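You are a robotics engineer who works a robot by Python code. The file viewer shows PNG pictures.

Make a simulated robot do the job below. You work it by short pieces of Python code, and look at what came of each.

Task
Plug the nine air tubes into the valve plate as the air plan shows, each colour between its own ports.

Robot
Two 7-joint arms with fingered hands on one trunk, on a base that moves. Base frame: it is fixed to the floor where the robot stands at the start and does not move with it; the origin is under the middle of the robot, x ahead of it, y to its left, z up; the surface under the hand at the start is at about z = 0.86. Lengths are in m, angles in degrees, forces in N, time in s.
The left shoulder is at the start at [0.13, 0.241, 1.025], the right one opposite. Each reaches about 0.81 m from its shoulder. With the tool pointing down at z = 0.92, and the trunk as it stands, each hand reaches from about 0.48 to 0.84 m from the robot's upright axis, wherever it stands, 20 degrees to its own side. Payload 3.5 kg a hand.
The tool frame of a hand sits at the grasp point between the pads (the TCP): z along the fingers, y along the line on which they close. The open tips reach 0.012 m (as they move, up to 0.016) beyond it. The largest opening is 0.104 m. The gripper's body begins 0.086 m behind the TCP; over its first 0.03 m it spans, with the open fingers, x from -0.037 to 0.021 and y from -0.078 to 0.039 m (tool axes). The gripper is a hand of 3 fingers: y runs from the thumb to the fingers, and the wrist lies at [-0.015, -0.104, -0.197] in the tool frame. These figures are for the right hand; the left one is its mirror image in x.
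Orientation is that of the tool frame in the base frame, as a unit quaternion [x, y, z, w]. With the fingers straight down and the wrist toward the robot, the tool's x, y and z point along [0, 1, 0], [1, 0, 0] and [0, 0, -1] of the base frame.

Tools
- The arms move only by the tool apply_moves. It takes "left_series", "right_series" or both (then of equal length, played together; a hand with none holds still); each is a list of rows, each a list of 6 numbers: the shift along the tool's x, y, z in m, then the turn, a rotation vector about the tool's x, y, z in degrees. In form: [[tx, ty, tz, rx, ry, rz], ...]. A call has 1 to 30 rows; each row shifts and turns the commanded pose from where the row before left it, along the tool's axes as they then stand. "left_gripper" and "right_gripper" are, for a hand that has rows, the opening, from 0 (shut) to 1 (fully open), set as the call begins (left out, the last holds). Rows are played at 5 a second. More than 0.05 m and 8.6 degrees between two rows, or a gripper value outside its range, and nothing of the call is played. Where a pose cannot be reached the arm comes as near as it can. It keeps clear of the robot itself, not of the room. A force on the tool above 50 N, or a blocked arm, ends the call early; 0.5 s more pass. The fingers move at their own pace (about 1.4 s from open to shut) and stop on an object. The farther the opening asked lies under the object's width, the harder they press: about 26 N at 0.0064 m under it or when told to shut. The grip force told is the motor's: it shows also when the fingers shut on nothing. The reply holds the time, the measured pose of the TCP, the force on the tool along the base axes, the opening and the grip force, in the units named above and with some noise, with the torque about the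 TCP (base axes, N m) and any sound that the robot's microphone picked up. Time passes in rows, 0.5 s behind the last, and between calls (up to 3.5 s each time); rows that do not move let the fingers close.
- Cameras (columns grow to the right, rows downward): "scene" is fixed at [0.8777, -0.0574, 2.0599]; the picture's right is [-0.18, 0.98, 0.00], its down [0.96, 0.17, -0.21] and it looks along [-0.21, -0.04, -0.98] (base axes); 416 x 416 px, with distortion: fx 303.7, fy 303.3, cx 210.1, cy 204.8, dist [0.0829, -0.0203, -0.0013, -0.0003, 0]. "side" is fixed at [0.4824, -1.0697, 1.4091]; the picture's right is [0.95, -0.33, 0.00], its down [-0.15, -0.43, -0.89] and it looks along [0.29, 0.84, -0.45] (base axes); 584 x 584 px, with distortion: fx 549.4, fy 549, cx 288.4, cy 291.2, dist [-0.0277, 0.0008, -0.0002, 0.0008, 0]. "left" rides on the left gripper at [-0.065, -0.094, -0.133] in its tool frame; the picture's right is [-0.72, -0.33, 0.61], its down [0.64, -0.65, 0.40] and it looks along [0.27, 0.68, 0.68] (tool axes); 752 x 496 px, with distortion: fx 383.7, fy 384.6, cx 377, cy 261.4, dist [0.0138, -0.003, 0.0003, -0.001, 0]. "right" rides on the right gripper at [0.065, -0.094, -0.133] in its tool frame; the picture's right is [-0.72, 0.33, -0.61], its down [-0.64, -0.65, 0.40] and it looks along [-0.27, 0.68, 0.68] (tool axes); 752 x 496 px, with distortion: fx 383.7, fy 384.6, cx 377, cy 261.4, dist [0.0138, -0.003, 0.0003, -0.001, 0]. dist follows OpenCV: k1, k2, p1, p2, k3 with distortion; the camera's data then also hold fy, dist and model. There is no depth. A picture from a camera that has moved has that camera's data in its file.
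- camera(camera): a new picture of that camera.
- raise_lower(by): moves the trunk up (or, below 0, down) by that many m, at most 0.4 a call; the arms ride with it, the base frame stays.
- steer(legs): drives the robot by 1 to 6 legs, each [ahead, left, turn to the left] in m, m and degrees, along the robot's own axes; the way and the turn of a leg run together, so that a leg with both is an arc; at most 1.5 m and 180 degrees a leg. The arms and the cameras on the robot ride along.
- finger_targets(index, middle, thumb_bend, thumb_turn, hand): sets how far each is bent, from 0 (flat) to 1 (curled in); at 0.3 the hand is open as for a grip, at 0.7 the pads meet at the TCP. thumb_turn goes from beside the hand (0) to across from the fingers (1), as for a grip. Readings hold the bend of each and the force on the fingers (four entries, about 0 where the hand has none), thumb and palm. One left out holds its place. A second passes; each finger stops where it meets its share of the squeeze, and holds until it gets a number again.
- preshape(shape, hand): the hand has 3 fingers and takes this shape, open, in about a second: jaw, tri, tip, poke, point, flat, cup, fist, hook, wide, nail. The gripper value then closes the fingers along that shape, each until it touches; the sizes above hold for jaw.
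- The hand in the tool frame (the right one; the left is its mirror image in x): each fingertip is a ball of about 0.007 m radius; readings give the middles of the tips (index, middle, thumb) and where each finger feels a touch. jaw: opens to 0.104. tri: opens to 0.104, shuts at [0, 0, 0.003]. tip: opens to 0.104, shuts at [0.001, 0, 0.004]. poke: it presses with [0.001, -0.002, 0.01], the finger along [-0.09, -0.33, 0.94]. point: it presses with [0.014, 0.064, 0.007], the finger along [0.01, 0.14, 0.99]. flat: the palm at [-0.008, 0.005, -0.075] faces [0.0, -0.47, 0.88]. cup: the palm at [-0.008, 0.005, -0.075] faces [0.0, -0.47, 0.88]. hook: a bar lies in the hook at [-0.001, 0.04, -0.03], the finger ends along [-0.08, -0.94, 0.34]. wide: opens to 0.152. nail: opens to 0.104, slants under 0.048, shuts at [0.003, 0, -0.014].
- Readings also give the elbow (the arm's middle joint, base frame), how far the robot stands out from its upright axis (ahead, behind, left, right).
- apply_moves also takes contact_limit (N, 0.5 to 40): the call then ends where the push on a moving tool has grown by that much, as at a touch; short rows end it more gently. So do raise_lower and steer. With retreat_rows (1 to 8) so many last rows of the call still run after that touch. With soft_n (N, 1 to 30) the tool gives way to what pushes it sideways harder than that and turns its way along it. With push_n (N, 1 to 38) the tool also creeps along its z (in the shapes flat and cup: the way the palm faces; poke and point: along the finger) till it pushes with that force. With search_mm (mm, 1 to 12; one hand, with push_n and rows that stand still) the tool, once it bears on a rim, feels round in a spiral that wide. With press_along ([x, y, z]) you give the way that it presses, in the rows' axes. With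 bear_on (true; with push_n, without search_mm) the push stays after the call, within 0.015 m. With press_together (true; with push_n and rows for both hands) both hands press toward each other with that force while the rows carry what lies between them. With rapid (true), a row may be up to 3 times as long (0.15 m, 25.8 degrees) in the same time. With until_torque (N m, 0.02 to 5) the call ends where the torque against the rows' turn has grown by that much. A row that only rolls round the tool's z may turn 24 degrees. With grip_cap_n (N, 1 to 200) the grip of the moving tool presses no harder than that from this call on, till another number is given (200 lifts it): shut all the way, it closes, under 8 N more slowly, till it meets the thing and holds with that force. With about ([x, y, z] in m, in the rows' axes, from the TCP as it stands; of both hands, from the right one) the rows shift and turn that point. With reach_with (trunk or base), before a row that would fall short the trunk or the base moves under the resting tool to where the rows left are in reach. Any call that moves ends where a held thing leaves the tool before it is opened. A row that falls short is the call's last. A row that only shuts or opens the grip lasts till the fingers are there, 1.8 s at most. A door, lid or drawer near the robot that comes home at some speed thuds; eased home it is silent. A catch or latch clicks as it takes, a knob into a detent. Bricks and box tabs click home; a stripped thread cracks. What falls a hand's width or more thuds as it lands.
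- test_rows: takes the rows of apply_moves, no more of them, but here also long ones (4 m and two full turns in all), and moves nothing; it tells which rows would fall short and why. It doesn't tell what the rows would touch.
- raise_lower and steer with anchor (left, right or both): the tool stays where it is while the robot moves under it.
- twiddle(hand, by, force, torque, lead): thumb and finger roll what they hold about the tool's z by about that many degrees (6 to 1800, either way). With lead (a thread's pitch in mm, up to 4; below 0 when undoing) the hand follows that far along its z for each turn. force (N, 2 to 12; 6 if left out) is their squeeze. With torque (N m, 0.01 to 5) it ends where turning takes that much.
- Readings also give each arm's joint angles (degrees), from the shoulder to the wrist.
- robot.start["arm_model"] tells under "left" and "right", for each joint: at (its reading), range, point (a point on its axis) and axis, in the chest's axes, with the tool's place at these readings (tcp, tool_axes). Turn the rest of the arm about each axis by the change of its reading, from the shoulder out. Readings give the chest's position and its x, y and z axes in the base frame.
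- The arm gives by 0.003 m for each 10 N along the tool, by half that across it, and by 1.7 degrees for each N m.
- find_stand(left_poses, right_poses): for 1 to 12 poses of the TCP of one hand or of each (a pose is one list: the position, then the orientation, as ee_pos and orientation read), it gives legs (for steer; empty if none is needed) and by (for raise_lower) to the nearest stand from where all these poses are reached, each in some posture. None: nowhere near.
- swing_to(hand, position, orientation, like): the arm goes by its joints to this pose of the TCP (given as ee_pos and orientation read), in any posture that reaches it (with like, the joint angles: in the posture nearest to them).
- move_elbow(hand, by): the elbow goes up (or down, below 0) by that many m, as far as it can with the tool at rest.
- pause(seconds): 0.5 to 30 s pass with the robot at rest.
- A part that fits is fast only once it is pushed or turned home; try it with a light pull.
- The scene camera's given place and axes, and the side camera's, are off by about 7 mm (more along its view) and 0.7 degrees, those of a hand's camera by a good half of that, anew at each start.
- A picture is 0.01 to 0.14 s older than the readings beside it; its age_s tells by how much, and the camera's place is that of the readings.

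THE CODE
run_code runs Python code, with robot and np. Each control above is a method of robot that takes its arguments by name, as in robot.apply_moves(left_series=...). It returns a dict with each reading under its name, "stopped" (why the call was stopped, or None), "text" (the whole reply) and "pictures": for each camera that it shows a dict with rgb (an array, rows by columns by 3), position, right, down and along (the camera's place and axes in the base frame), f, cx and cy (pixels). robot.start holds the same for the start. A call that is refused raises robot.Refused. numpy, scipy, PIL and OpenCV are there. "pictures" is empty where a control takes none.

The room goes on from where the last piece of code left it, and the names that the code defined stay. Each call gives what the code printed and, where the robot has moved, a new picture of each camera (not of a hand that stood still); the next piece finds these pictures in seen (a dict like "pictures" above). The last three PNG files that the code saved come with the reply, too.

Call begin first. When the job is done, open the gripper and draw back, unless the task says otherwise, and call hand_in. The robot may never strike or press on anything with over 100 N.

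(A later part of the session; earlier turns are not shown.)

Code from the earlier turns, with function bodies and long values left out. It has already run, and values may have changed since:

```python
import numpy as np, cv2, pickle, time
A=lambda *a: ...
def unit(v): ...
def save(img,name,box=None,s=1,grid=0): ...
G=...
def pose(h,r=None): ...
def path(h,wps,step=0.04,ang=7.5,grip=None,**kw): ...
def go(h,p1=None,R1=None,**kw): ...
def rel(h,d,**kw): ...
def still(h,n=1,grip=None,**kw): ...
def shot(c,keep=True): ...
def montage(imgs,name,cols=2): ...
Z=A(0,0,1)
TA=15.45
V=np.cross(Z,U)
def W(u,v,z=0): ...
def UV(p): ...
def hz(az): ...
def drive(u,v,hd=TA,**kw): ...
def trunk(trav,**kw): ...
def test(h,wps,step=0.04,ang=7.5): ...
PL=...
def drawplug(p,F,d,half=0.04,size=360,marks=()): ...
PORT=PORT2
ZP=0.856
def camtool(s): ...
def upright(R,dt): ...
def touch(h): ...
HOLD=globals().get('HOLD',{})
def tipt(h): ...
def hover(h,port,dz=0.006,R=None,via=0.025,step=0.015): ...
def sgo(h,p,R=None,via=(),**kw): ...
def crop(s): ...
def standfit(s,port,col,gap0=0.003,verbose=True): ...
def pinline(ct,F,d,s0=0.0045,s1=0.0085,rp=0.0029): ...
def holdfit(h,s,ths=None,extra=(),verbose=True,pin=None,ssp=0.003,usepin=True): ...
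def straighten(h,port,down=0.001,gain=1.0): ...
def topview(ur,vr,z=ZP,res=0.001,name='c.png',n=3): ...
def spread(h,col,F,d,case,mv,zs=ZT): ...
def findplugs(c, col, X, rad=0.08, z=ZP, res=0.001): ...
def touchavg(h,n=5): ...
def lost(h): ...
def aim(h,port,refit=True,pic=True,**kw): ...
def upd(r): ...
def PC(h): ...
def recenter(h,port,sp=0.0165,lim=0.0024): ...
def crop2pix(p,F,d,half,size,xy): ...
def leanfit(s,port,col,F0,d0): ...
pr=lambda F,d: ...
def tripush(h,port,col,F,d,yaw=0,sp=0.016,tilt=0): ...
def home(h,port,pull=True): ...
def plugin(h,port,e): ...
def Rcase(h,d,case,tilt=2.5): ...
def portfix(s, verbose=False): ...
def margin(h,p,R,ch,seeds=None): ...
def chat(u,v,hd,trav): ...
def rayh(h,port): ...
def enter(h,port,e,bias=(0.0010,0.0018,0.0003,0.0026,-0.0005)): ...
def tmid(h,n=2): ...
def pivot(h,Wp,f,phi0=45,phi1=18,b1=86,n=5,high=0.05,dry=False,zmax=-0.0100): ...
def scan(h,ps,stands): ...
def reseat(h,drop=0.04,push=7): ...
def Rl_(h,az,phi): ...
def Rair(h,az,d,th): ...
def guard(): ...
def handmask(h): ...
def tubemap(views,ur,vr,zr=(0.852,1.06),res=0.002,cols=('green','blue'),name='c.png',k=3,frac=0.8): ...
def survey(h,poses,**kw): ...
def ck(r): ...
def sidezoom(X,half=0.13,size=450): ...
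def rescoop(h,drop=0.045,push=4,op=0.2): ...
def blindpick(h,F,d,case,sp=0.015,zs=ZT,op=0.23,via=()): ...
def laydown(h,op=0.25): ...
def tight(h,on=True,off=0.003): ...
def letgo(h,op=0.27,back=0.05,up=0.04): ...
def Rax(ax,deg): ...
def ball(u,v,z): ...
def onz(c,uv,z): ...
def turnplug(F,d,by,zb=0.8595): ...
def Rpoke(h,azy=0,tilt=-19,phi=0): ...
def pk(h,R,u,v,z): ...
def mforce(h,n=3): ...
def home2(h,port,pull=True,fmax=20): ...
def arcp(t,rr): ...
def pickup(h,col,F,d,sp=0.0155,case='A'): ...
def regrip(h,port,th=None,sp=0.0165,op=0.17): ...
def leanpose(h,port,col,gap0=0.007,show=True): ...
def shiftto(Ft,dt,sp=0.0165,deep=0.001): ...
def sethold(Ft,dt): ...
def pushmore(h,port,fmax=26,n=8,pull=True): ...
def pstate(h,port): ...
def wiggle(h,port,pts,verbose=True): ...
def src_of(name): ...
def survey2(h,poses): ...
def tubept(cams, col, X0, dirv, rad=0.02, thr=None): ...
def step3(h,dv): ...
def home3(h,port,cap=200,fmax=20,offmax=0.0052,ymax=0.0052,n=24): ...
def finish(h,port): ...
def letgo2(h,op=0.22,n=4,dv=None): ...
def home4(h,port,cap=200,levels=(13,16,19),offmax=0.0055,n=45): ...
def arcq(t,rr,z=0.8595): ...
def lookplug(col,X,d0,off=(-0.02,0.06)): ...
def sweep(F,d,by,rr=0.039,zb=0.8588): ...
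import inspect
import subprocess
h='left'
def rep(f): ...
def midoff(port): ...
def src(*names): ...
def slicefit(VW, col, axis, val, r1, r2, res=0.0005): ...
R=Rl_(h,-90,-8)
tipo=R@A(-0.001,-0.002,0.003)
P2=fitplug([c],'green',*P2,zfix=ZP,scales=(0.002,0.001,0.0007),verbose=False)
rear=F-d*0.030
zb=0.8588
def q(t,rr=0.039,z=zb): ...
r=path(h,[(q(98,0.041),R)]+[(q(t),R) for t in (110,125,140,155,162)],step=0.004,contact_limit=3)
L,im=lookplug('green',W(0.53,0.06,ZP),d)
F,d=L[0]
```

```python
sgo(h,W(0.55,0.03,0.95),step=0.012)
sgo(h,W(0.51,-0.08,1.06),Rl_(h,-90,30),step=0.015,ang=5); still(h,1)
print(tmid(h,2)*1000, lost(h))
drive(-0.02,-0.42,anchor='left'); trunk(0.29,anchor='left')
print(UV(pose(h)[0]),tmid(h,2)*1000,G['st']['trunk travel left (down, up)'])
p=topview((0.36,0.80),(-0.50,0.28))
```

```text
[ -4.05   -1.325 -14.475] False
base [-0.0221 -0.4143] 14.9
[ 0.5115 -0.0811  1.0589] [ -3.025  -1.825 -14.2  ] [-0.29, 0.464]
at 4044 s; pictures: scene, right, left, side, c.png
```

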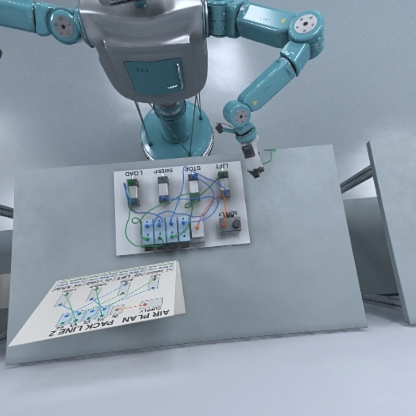

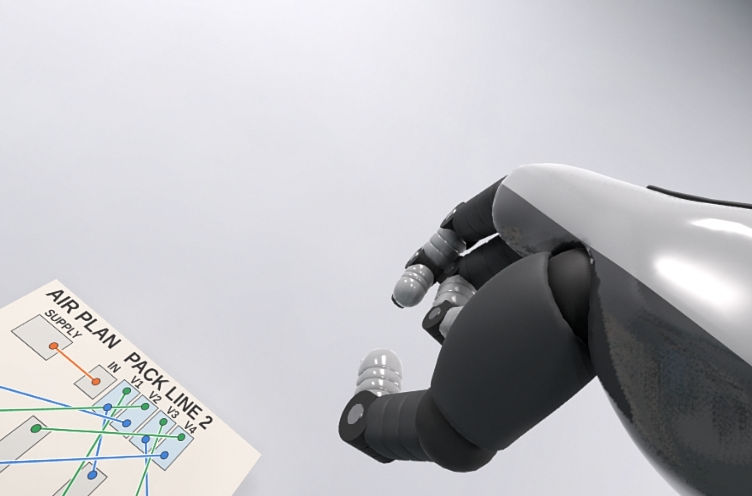

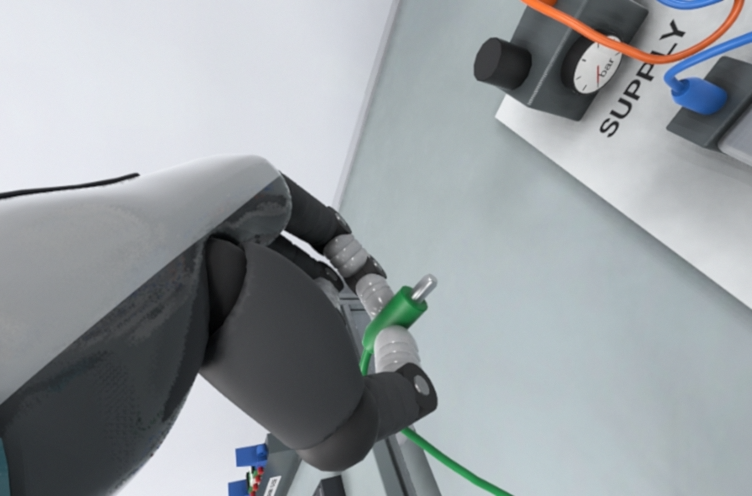

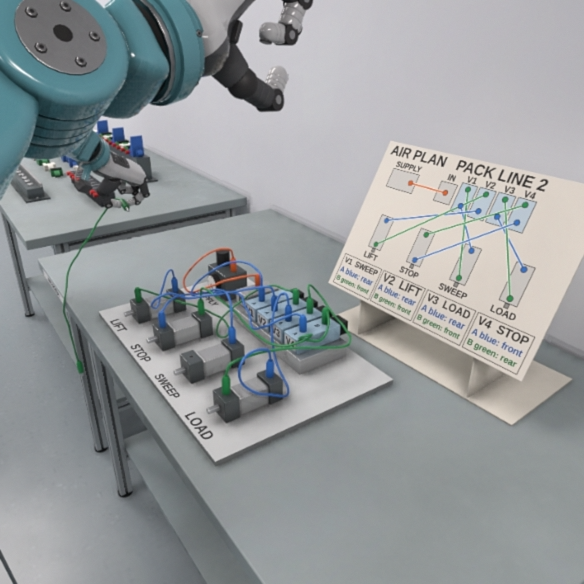

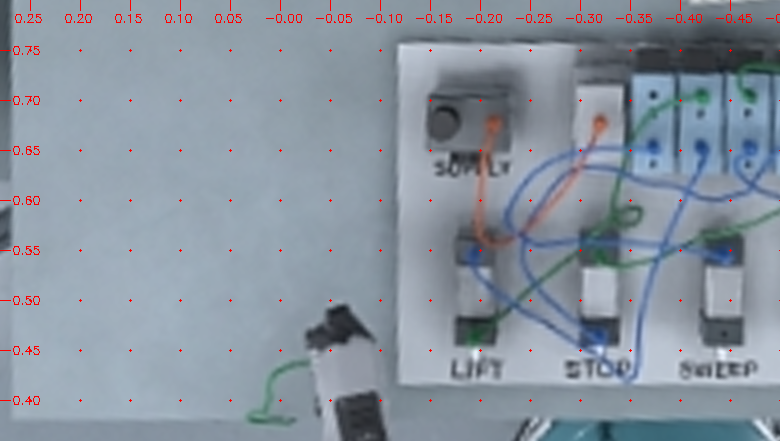

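```python
r=sgo(h,W(0.45,-0.04,1.20),Rl_(h,-90,30),step=0.01,contact_limit=2.5); print(r['stopped'])
r=sgo(h,W(0.45,-0.04,1.37),Rl_(h,-90,30),step=0.01,contact_limit=2.5); print(r['stopped'])
still(h,5); print(tmid(h,2)*1000)
```

```text
None
None
[ -2.225  -1.7   -14.225]
at 4064 s; pictures: scene, left, side
```

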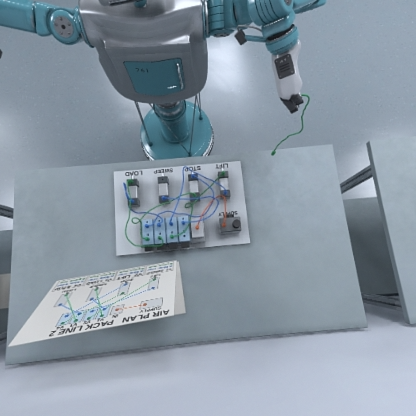

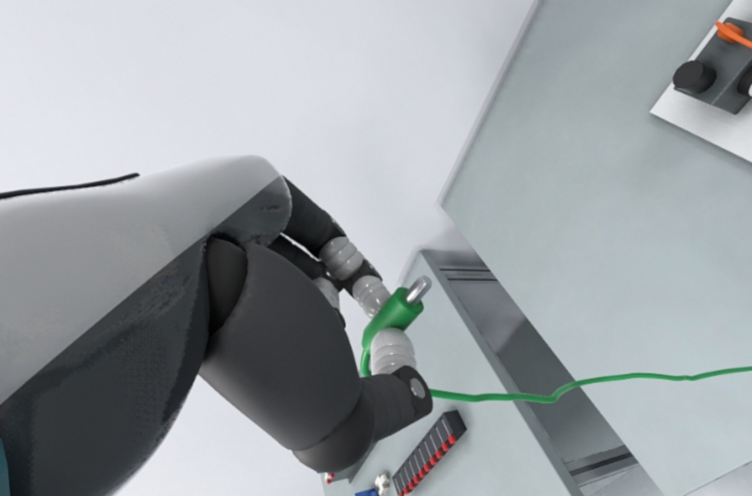

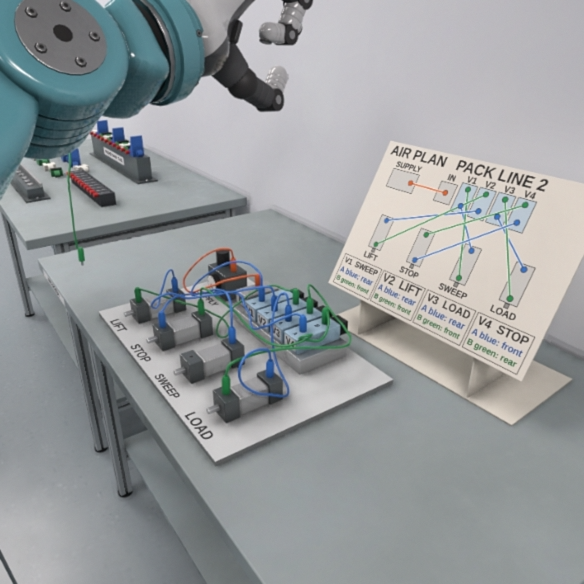

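```python
R0=Rl_(h,-90,30)
sgo(h,W(0.60,-0.04,1.36),R0,step=0.01); still(h,10)
sgo(h,W(0.54,-0.22,1.21),R0,via=[(W(0.595,-0.055,1.325),R0),(W(0.57,-0.13,1.28),R0)],step=0.012)
drive(-0.02,-0.55,anchor='left')
R1=Rl_(h,-90,45)
sgo(h,W(0.475,-0.385,1.04),R1,via=[(W(0.50,-0.31,1.12),R1)],step=0.012); still(h,1)
print(tmid(h,2)*1000)
s=shot(h); HOLD[h]['th']=-15; F,d=holdfit(h,s); save(drawplug(camtool(s),F,d,0.03,400),'a.png')
p=topview((0.36,0.80),(-0.50,0.28))
```

```text
base [-0.0208 -0.5488] 15.3
[ -2.75   -1.725 -14.6  ]
  hold d [-0.96  0.02 -0.28] th -16.2 sp 16.2 off [-0.6 -0.3  1.9] tip [-30.6  -1.8 -20.4] score 98 pin 5.1/-0.60*
at 4088 s; pictures: scene, right, left, side, a.png, c.png
```

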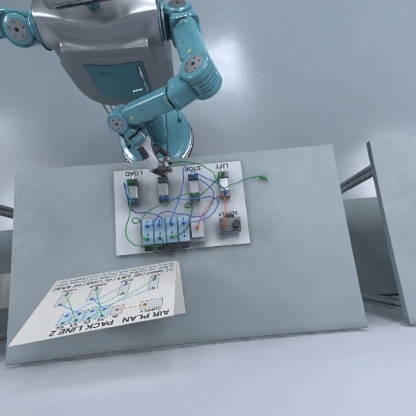

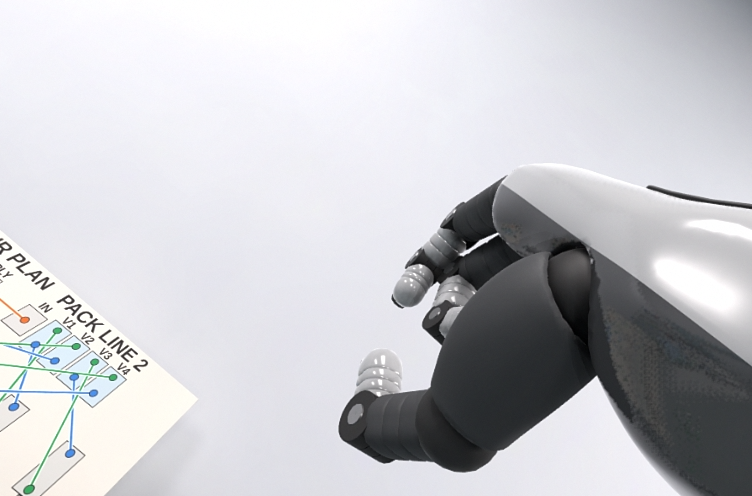

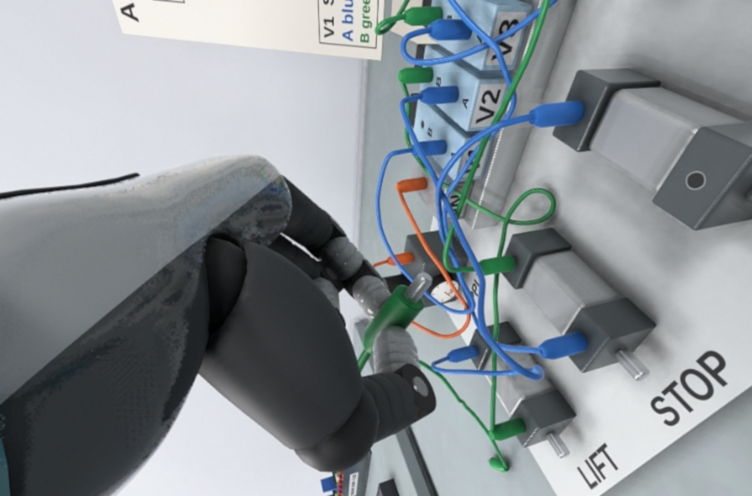

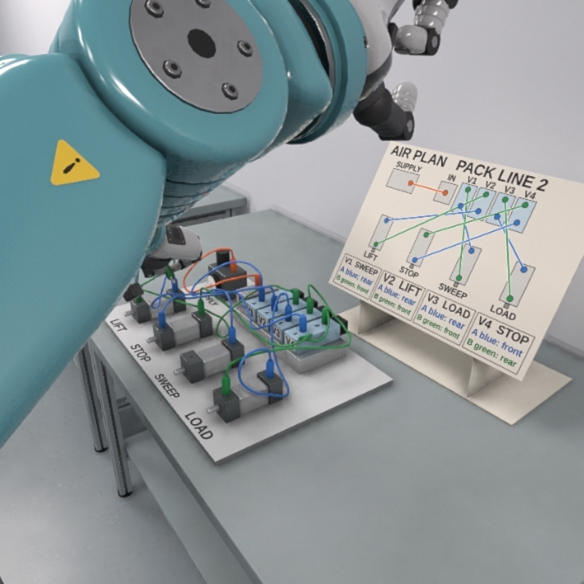

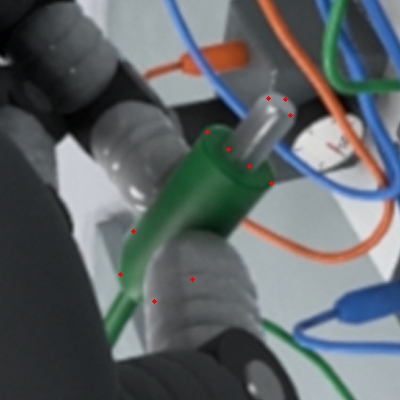

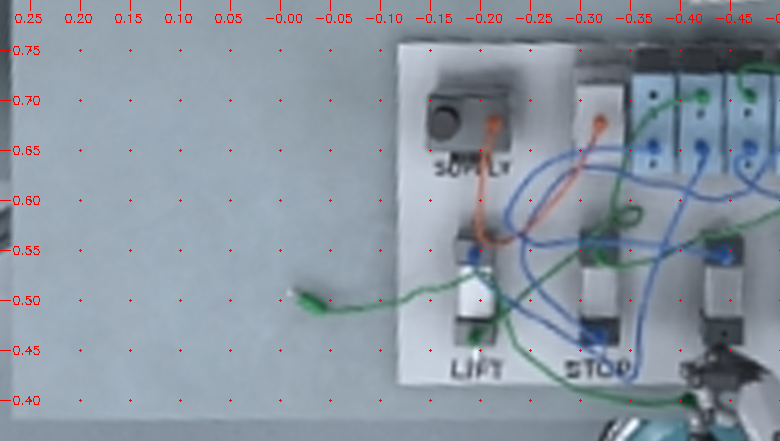

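```python
HOLD[h]['sp']=0.016
pivot(h,PORT['SWEEPf']+V*0.020,-V,n=6)
print(HOLD[h])
```

```text
pivot -16:x3.4,z-14.1,g10 -2:x4.0,z-14.6,g10 12:x3.3,z-14.4,g9 26:x7.1,z-11.1,g8 40:x3.9,z-13.2,g4 54:x4.9,z-10.0,g8 68:x4.2,z-10.4,g10 free z-13.5
  hold d [-0.49 -0.05  0.87] th 60.5 sp 16.7 off [ 0.2 -0.2  0.1] tip [-16.9  -3.9  10.5] score 150 pin 10.2/-0.30*
{'col': 'green', 'case': 'A', 'sp': 0.016681590968680812, 'th': np.float64(60.53166514688069), 'sx': -1, 'F': array([-0.011 , -0.0032,  0.0001]), 'd': array([-0.4913, -0.0529,  0.8694])}
at 4108 s; pictures: scene, left, side, b.png
```

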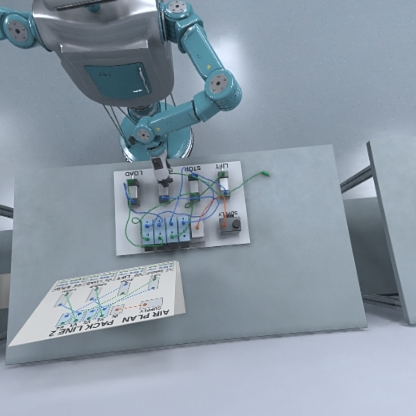

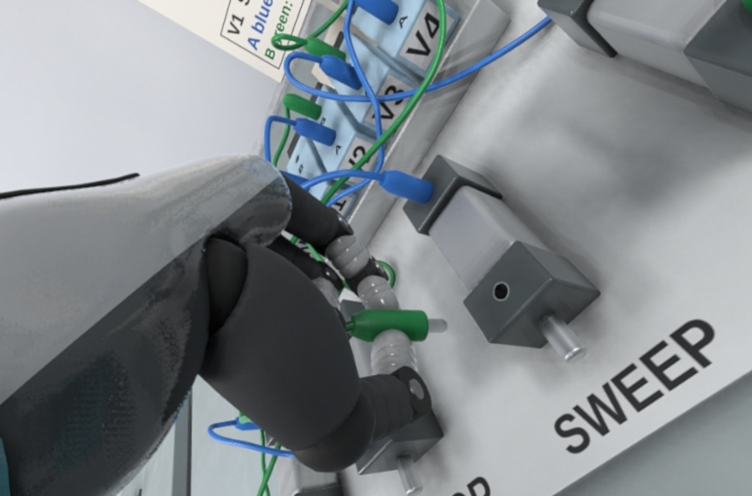

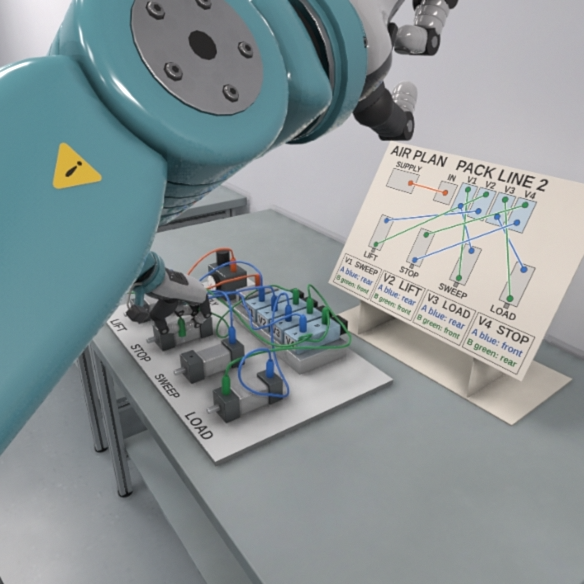

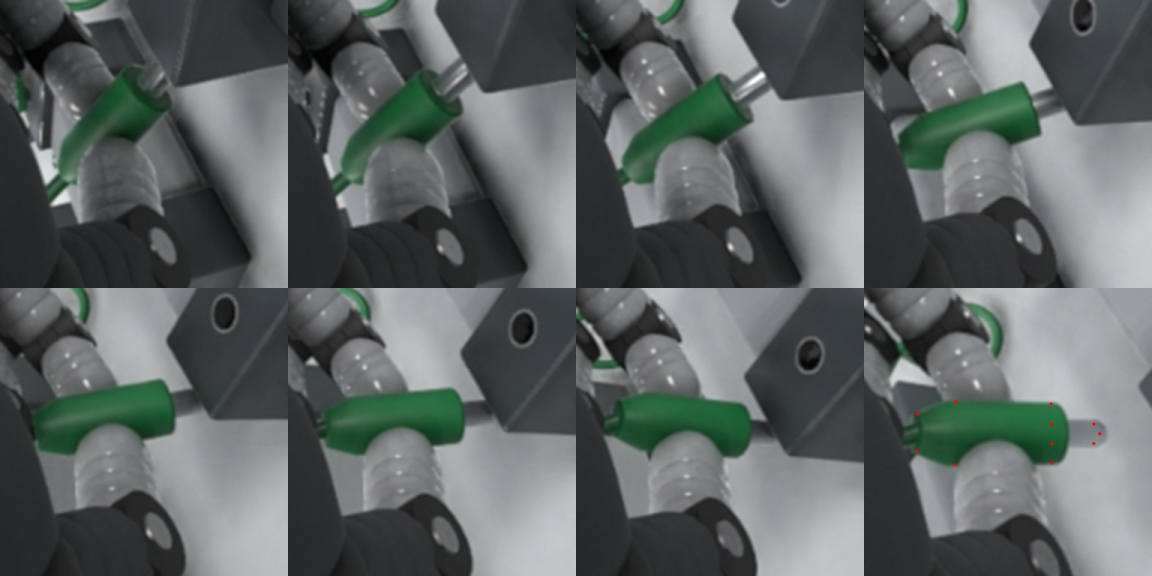

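```python
R0=Rl_(h,-90,30)
r=sgo(h,W(0.48,-0.39,1.04),R0,step=0.008,contact_limit=2.5); print(r['stopped'],mforce(h)[0])
r=sgo(h,W(0.50,-0.22,1.24),R0,via=[(W(0.49,-0.31,1.15),R0)],step=0.012); print(mforce(h)[0])
drive(0.02,-0.45,anchor='left')
r=sgo(h,W(0.54,-0.06,1.38),R0,via=[(W(0.52,-0.10,1.32),R0)],step=0.012); still(h,6)
s=shot(h); F,d=holdfit(h,s)
```

```text
None [-0.17  0.3  -0.19]
[-0.34  0.14 -0.27]
base [ 0.0212 -0.4526] 14.8
  hold d [-0.52 -0.05  0.85] th 58.6 sp 16.7 off [ 0.2 -0.3  0.1] tip [-17.8  -3.7  10. ] score 154 pin 8.1/-0.10*
at 4128 s; pictures: scene, right, left, side
```

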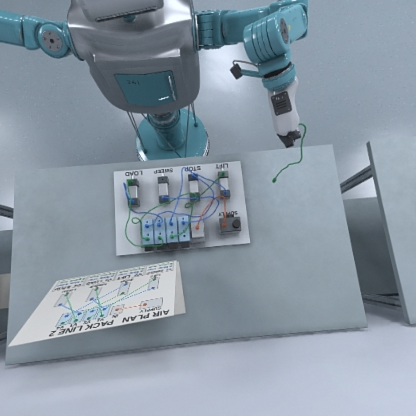

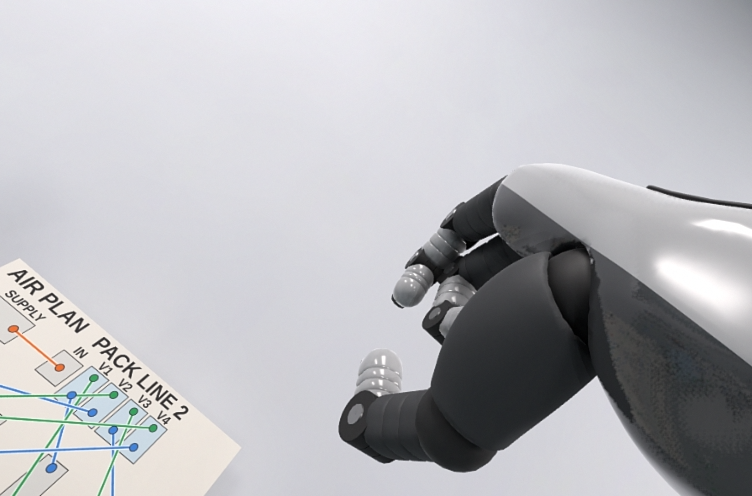

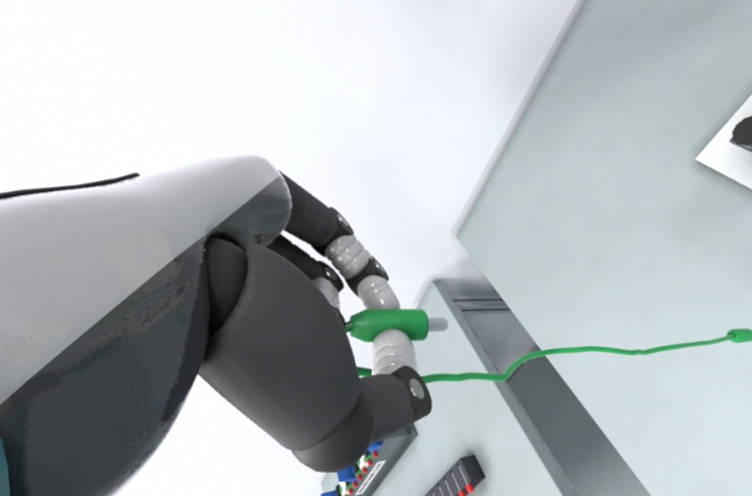

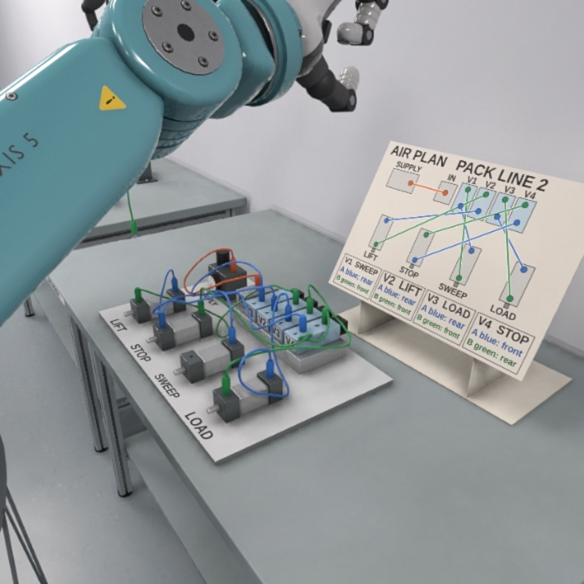

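```python
drive(0.05,-0.48,anchor='left')
Rb=upright(Rl_(h,-128,33),HOLD[h]['d']); Rm=Rl_(h,-108,31)
print(test(h,[(W(0.63,-0.055,1.37),R0),(W(0.64,-0.07,1.30),R0),(W(0.67,-0.15,1.24),Rm),(W(0.69,-0.25,1.16),Rm),(W(0.712,-0.35,1.06),Rb),(PORT['V1B']+Z*0.01,Rb)])[:400])
sgo(h,W(0.63,-0.055,1.37),R0,step=0.01); still(h,8)
sgo(h,W(0.712,-0.35,1.06),Rb,via=[(W(0.64,-0.07,1.30),R0),(W(0.67,-0.15,1.24),Rm),(W(0.69,-0.25,1.16),Rm)],step=0.012,ang=4); still(h,2)
s=shot(h); F,d=holdfit(h,s)
p=topview((0.40,0.84),(-0.50,0.20))
```

```text
base [ 0.0505 -0.479 ] 15.5
every row is in reach
left fingertips at the last pose, as now bent (base frame): [[0.787, -0.179, 0.939], [0.771, -0.186, 0.984], [0.769, -0.168, 0.941]]
  hold d [-0.54 -0.04  0.84] th 57.3 sp 16.7 off [ 0.2 -0.2  0.1] tip [-18.3  -3.6   9.8] score 158 pin 3.7/-0.20*
at 4148 s; pictures: scene, right, left, side, c.png
```

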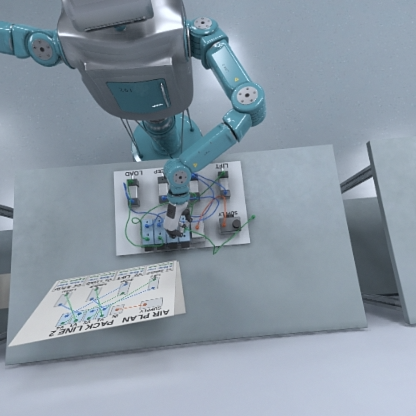

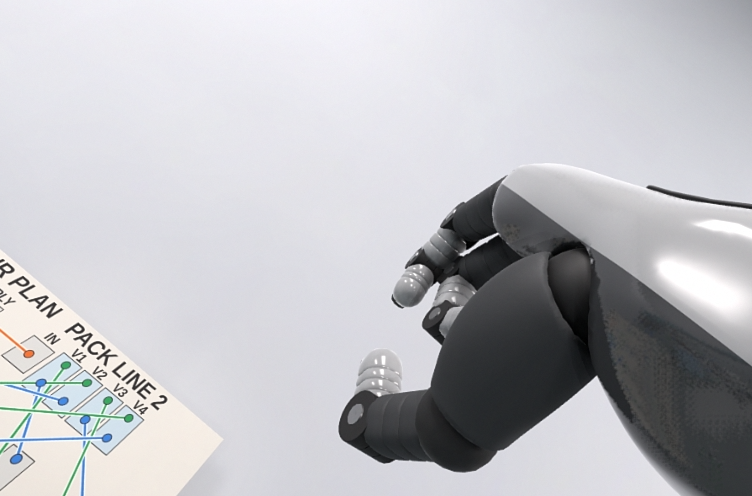

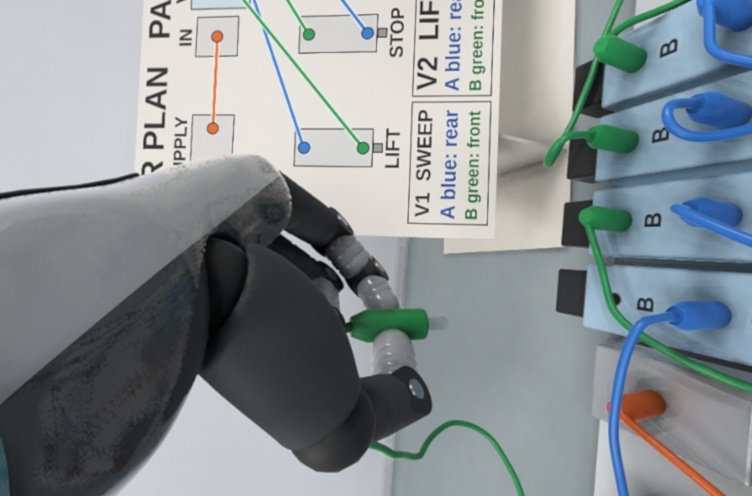

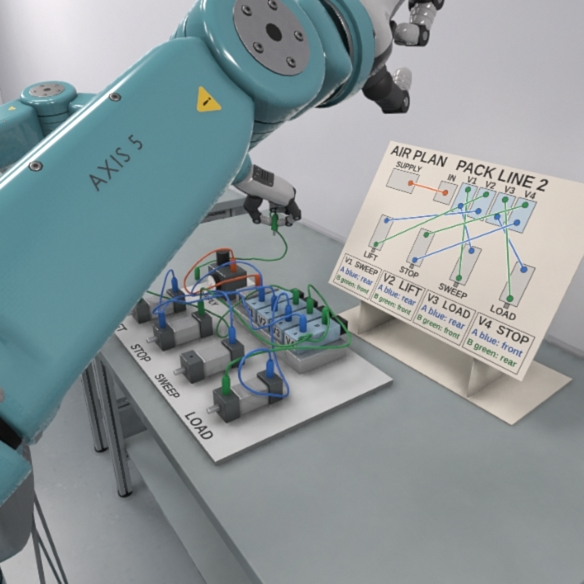

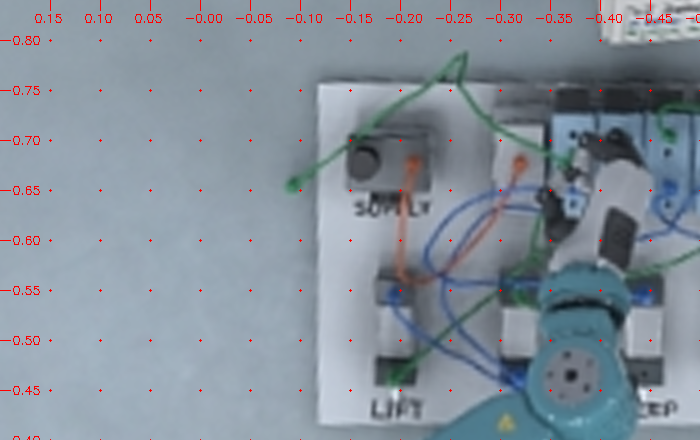

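```python
port='V1B'
Rb=upright(Rl_(h,-128,33),HOLD[h]['d'])
hover(h,port,0.030,0.025,Rb,step=0.008); print(mforce(h)[0])
e=aim(h,port); s=shot(h); save(s['rgb'],'b.png')
```

```text
Traceback (most recent call last):
  File "code400", line 3, in <module>
    hover(h,port,0.030,0.025,Rb,step=0.008); print(mforce(h)[0])
    ~~~~~^^^^^^^^^^^^^^^^^^^^^^^^^^^^^^^^^^
ValueError: matmul: Input operand 0 does not have enough dimensions (has 0, gufunc core with signature (n?,k),(k,m?)->(n?,m?) requires 1)
at 4148 s; pictures: none, as the robot has not moved
```

```python
hover(h,port,dz=0.030,R=Rb,via=0.025,step=0.008); print(mforce(h)[0])
e=aim(h,port); s=shot(h); save(s['rgb'],'b.png')
```

```text
[ 0.01 -0.1   0.25]
  tip-port [-0.5  0.8 32.1] lean [-0.4 -0.8] th 57 sp 16.6 off 0.3 ports 1 True Fz 0.4
at 4152 s; pictures: scene, left, side, a.png, b.png
```

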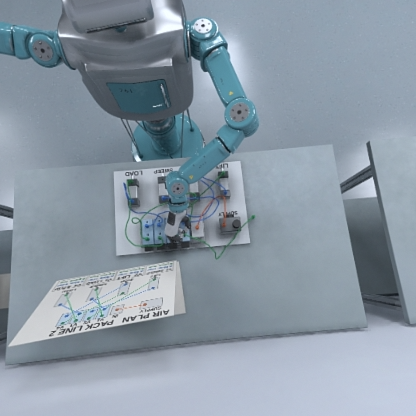

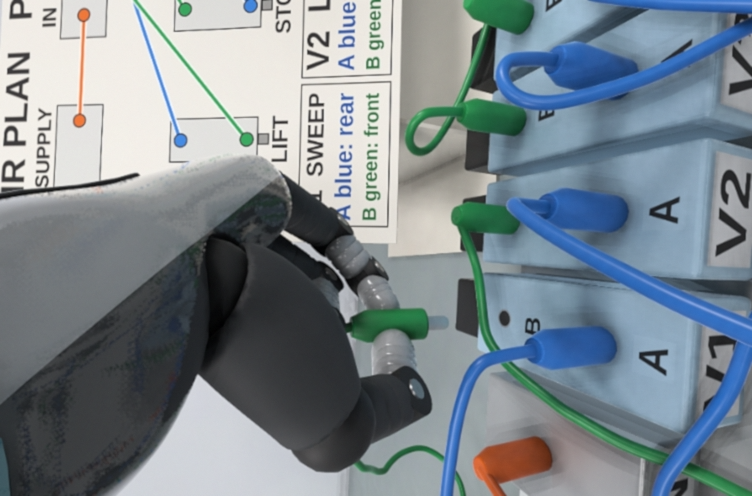

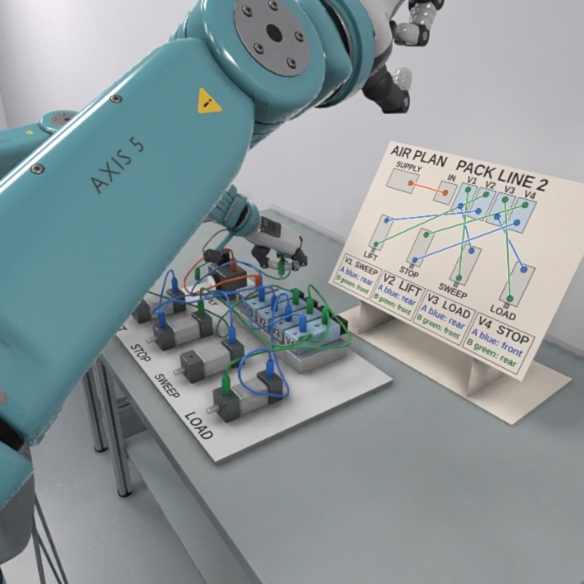

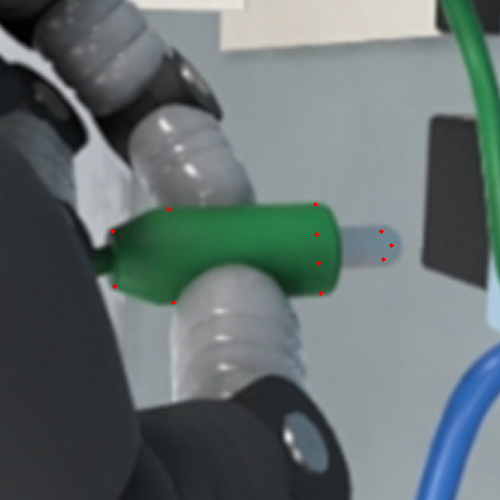

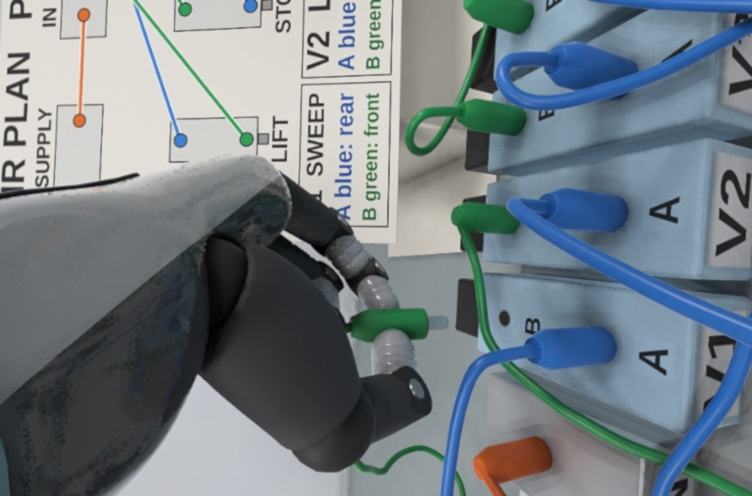

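```python
tight(h,True,0.002); ims=[]
for k in range(2):
    r=rel(h,(-0.5*e[0],-0.5*e[1],-0.0125),step=0.003,contact_limit=3); f=mforce(h)[0]; print(r['stopped'],UV(f))
    e=aim(h,port,pic=False); ims.append(G['aimpic'])
    if r['stopped']: break
montage(ims,'a.png',2)
```

```text
None [ 0.3186  0.3269 -0.12  ]
  tip-port [-0.4 -0.  18.9] lean [-0.7 -1.5] th 56 sp 16.6 off 0.2 ports 1 True Fz -0.4
None [0.1478 0.3845 0.46  ]
  tip-port [-3.3 -0.7  6.9] lean [-5.6 -1.7] th 53 sp 16.7 off 0.4 ports 1 True Fz 0.4
at 4156 s; pictures: scene, left, side, a.png
```

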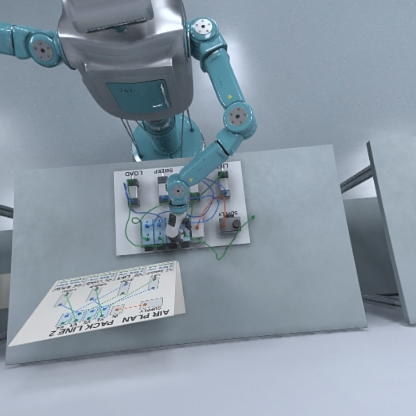

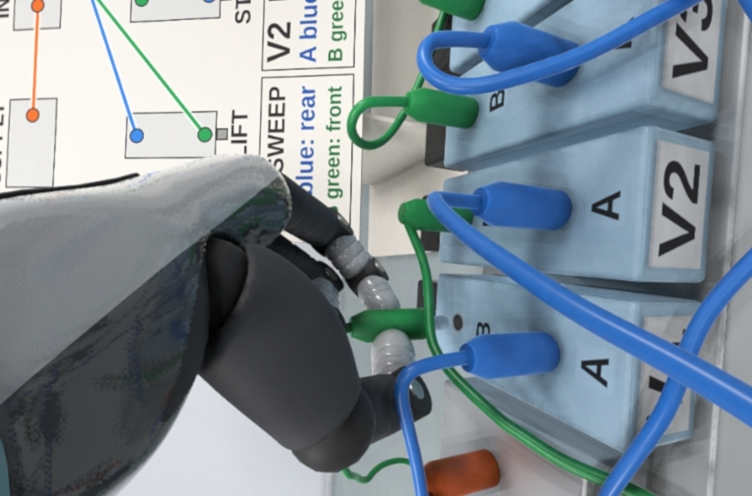

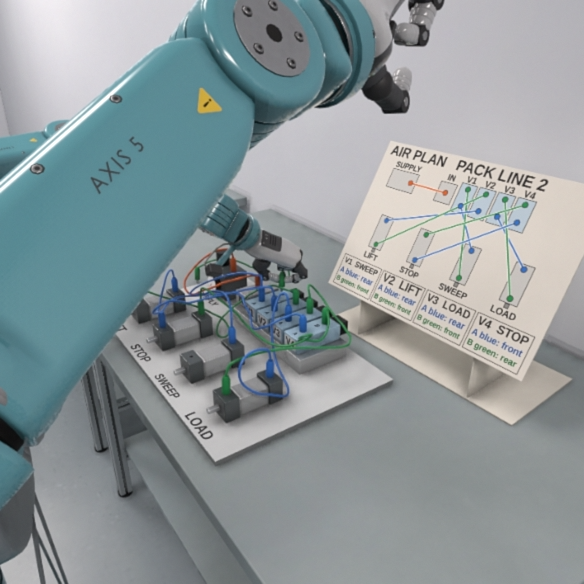

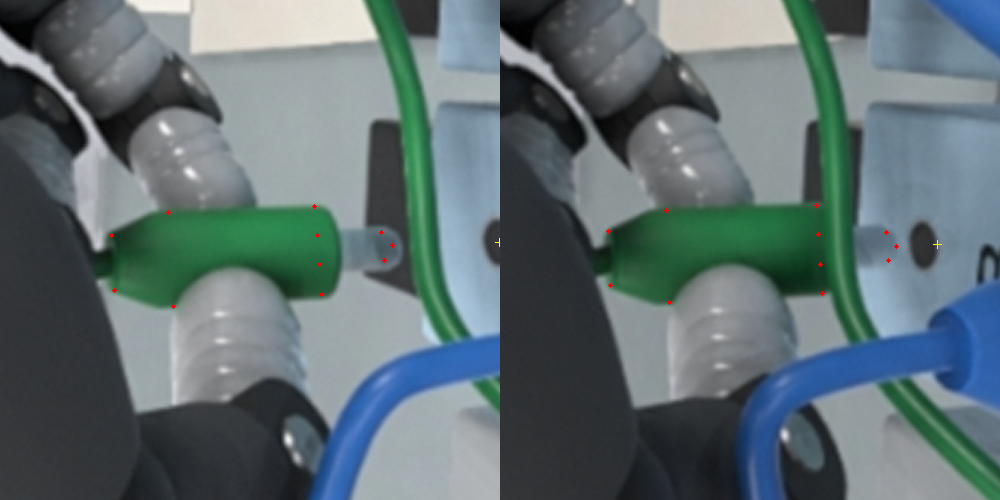

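```python
H=HOLD[h]; d=unit(A(-0.545,-0.04,0.838)); sethold(A(-0.0184,-0.0036,0.0097)-d*PL['pin'],d)
e=aim(h,port,refit=False,pic=False); ims=[G['aimpic']]
rh=rayh(h,port); x=e-rh*0.001
rel(h,(-0.9*x[0],-0.9*x[1],-(e[2]-0.003)),step=0.002); still(h,1)
e=aim(h,port,refit=False,pic=False); ims.append(G['aimpic']); print(UV(mforce(h)[0]))
montage(ims,'a.png',2)
```

```text
tip-port [-0.3 -0.1  6.6] lean [-0.1 -0.9] th 57 sp 16.7 off 0.5 ports 1 True Fz 0.4
  tip-port [0.2 0.8 3.3] lean [ 0.1 -0.6] th 57 sp 16.7 off 0.5 ports 1 True Fz 0.6
[0.1225 0.4434 0.73  ]
at 4158 s; pictures: scene, left, side, a.png
```

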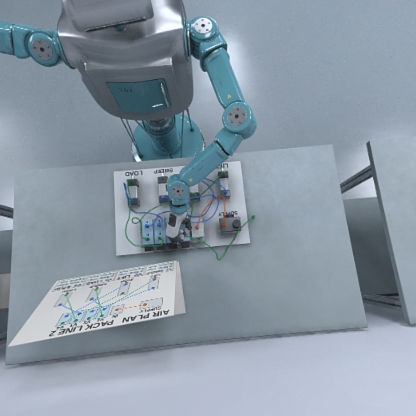

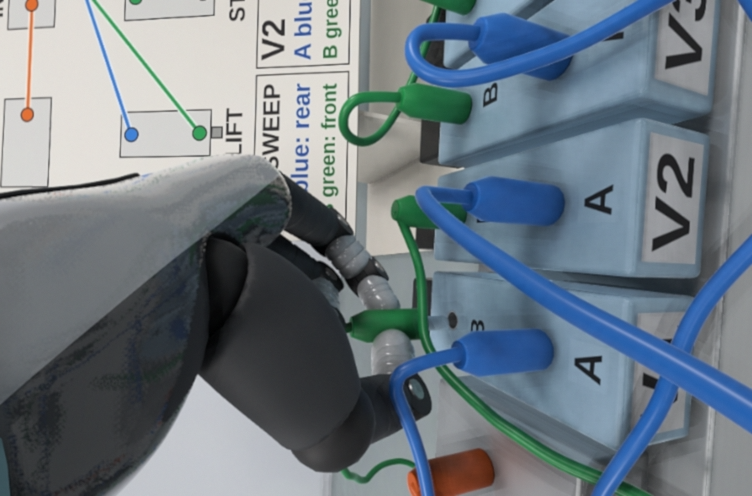

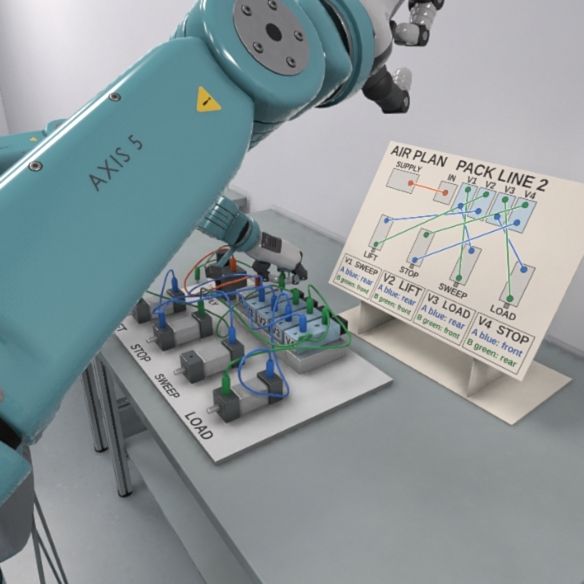

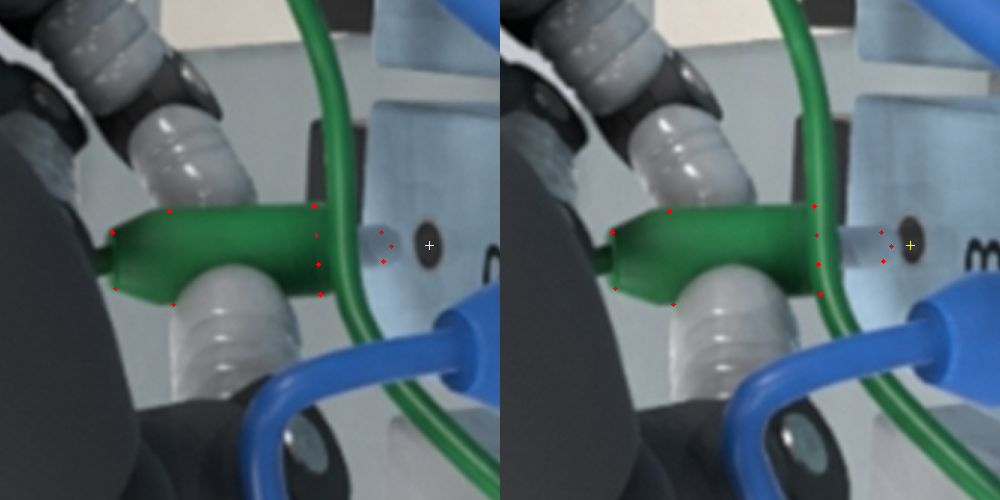

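```python
x=e-rh*0.001
rel(h,(-0.9*x[0],-0.9*x[1],-0.0012),step=0.001); still(h,1)
e=aim(h,port,refit=False,pic=False); ims=[G['aimpic']]
G['used'].add(port)
x=e-rh*0.001
r=rel(h,(-0.6*x[0],-0.6*x[1],0),step=0.001)
r=rel(h,(0,0,-0.0045-e[2]),step=0.001,contact_limit=3.0); still(h,2); print(r['stopped'],UV(mforce(h)[0]))
e=aim(h,port,refit=False,pic=False); ims.append(G['aimpic']); touch(h)
montage(ims,'a.png',2)
```

```text
tip-port [ 1.8 -0.1  2.2] lean [ 0.1 -0.7] th 57 sp 16.7 off 0.5 ports 1 True Fz -0.3
  (touch)
stopped in row 7 (left hand): the force on the tool changed by as much as was asked; the commanded pose now lies on the row's line, as far along as the tool got [ 2.687 -0.338  1.38 ]
  tip-port [ 1.9  0.8 -3.1] lean [ 0.1 -0.7] th 57 sp 16.7 off 0.5 ports 0 False Fz 1.9
  w 0.0041 ff [12.3, 0.0, 0.0, 0.0, 10.4] F [1.9, 0.4, 1.9] tips [[-5.8, 8.8, -13.1], [-0.8, -13.0, -13.6]] touch [[-4.7, 3.8, -10.1], None, [-2.2, -7.4, -14.7]]
at 4163 s; pictures: scene, left, side, a.png
```

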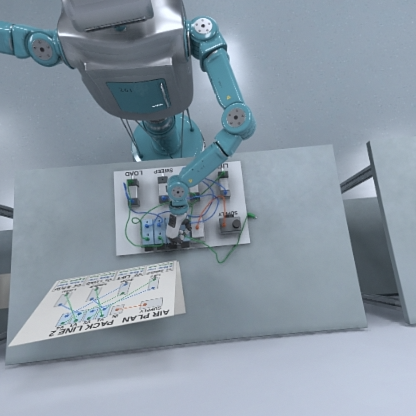

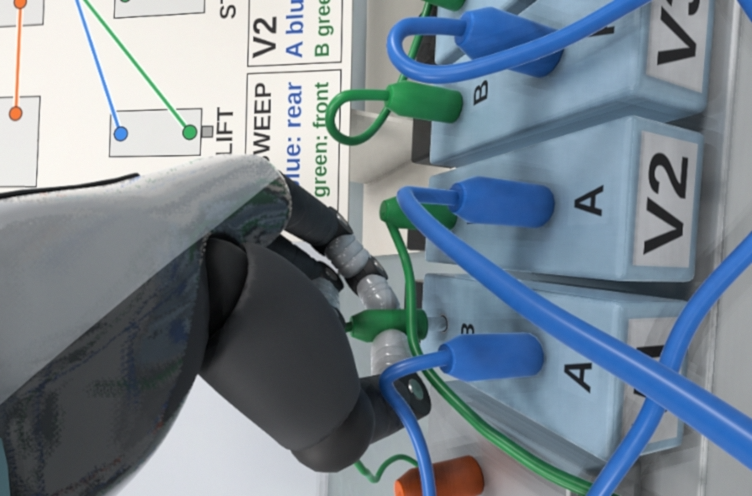

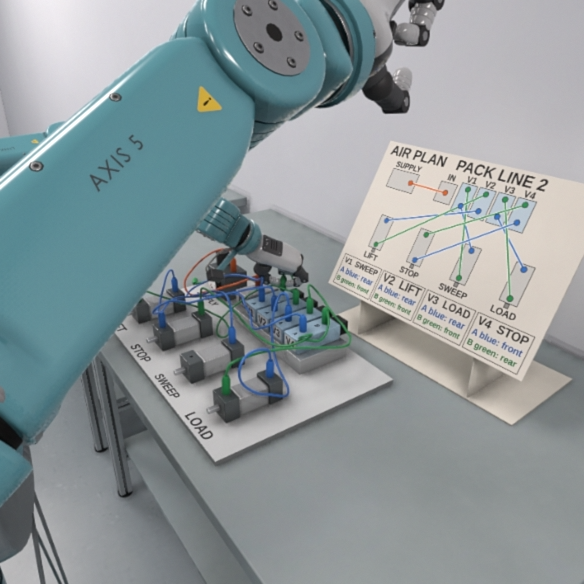

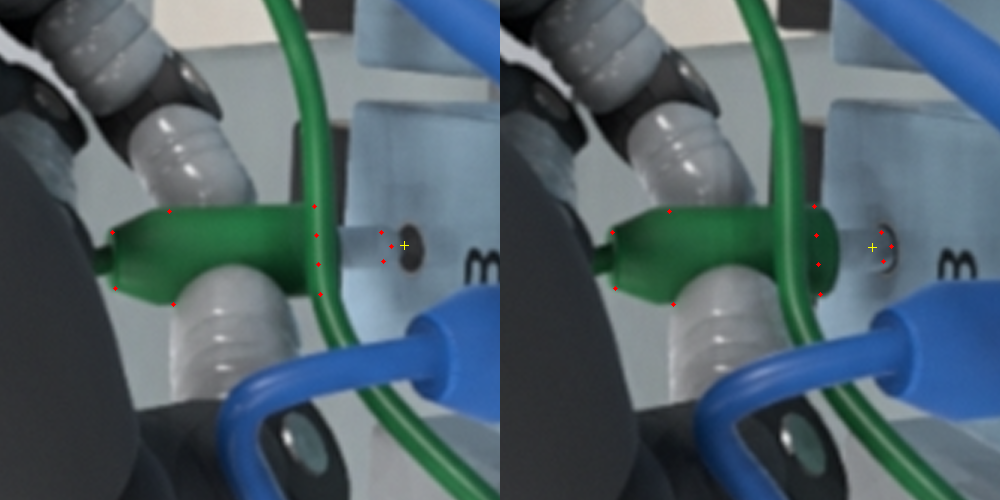

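```python
ims=[]
def cropim(s,box=(300,220,600,480),k=2): 
    x0,y0,x1,y1=box; return cv2.resize(s['rgb'][y0:y1,x0:x1],None,fx=k,fy=k,interpolation=cv2.INTER_CUBIC)
for i in range(3):
    f,sn=step3(h,-Z*0.0013); s=shot(h); ims.append(cropim(s,k=1.7))
    e=aim(h,port,refit=False,pic=False); print('   F',UV(f).round(1),'T',UV(A(G['st'][h+'_wrist_torque'])).round(2),G['st'][h+'_finger forces'],G['st'][h+'_touch'])
    if f[2]>6 or np.hypot(f[0],f[1])>6: break
montage(ims,'a.png',3)
```

```text
tip-port [ 2.7 -0.2 -4.1] lean [ 0.1 -0.7] th 57 sp 16.7 off 0.5 ports 0 False Fz 4.0
   F [3.2 0.1 2.7] T [-0.03  0.04 -0.04] [12.6, 0.0, 0.0, 0.1, 10.3, 0.1] [[-0.0052, 0.0033, -0.0094], None, [-0.0018, -0.0078, -0.0139]]
  tip-port [ 1.9  0.3 -4.3] lean [ 0.1 -0.7] th 57 sp 16.7 off 0.5 ports 0 False Fz 3.3
   F [2.6 0.2 3.4] T [-0.    0.06 -0.04] [12.3, 0.0, 0.0, 0.0, 10.6, 0.0] [[-0.0058, 0.0041, -0.0098], None, [-0.0024, -0.0078, -0.0142]]
  tip-port [ 1.1  0.5 -5.4] lean [ 0.1 -0.7] th 57 sp 16.7 off 0.5 ports 0 False Fz 3.5
   F [3.1 0.3 4.3] T [-0.07  0.08  0.02] [12.2, 0.1, 0.0, 0.0, 10.6, 0.0] [[-0.0056, 0.0053, -0.01], None, [-0.0018, -0.0084, -0.014]]
at 4166 s; pictures: scene, side, a.png
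```

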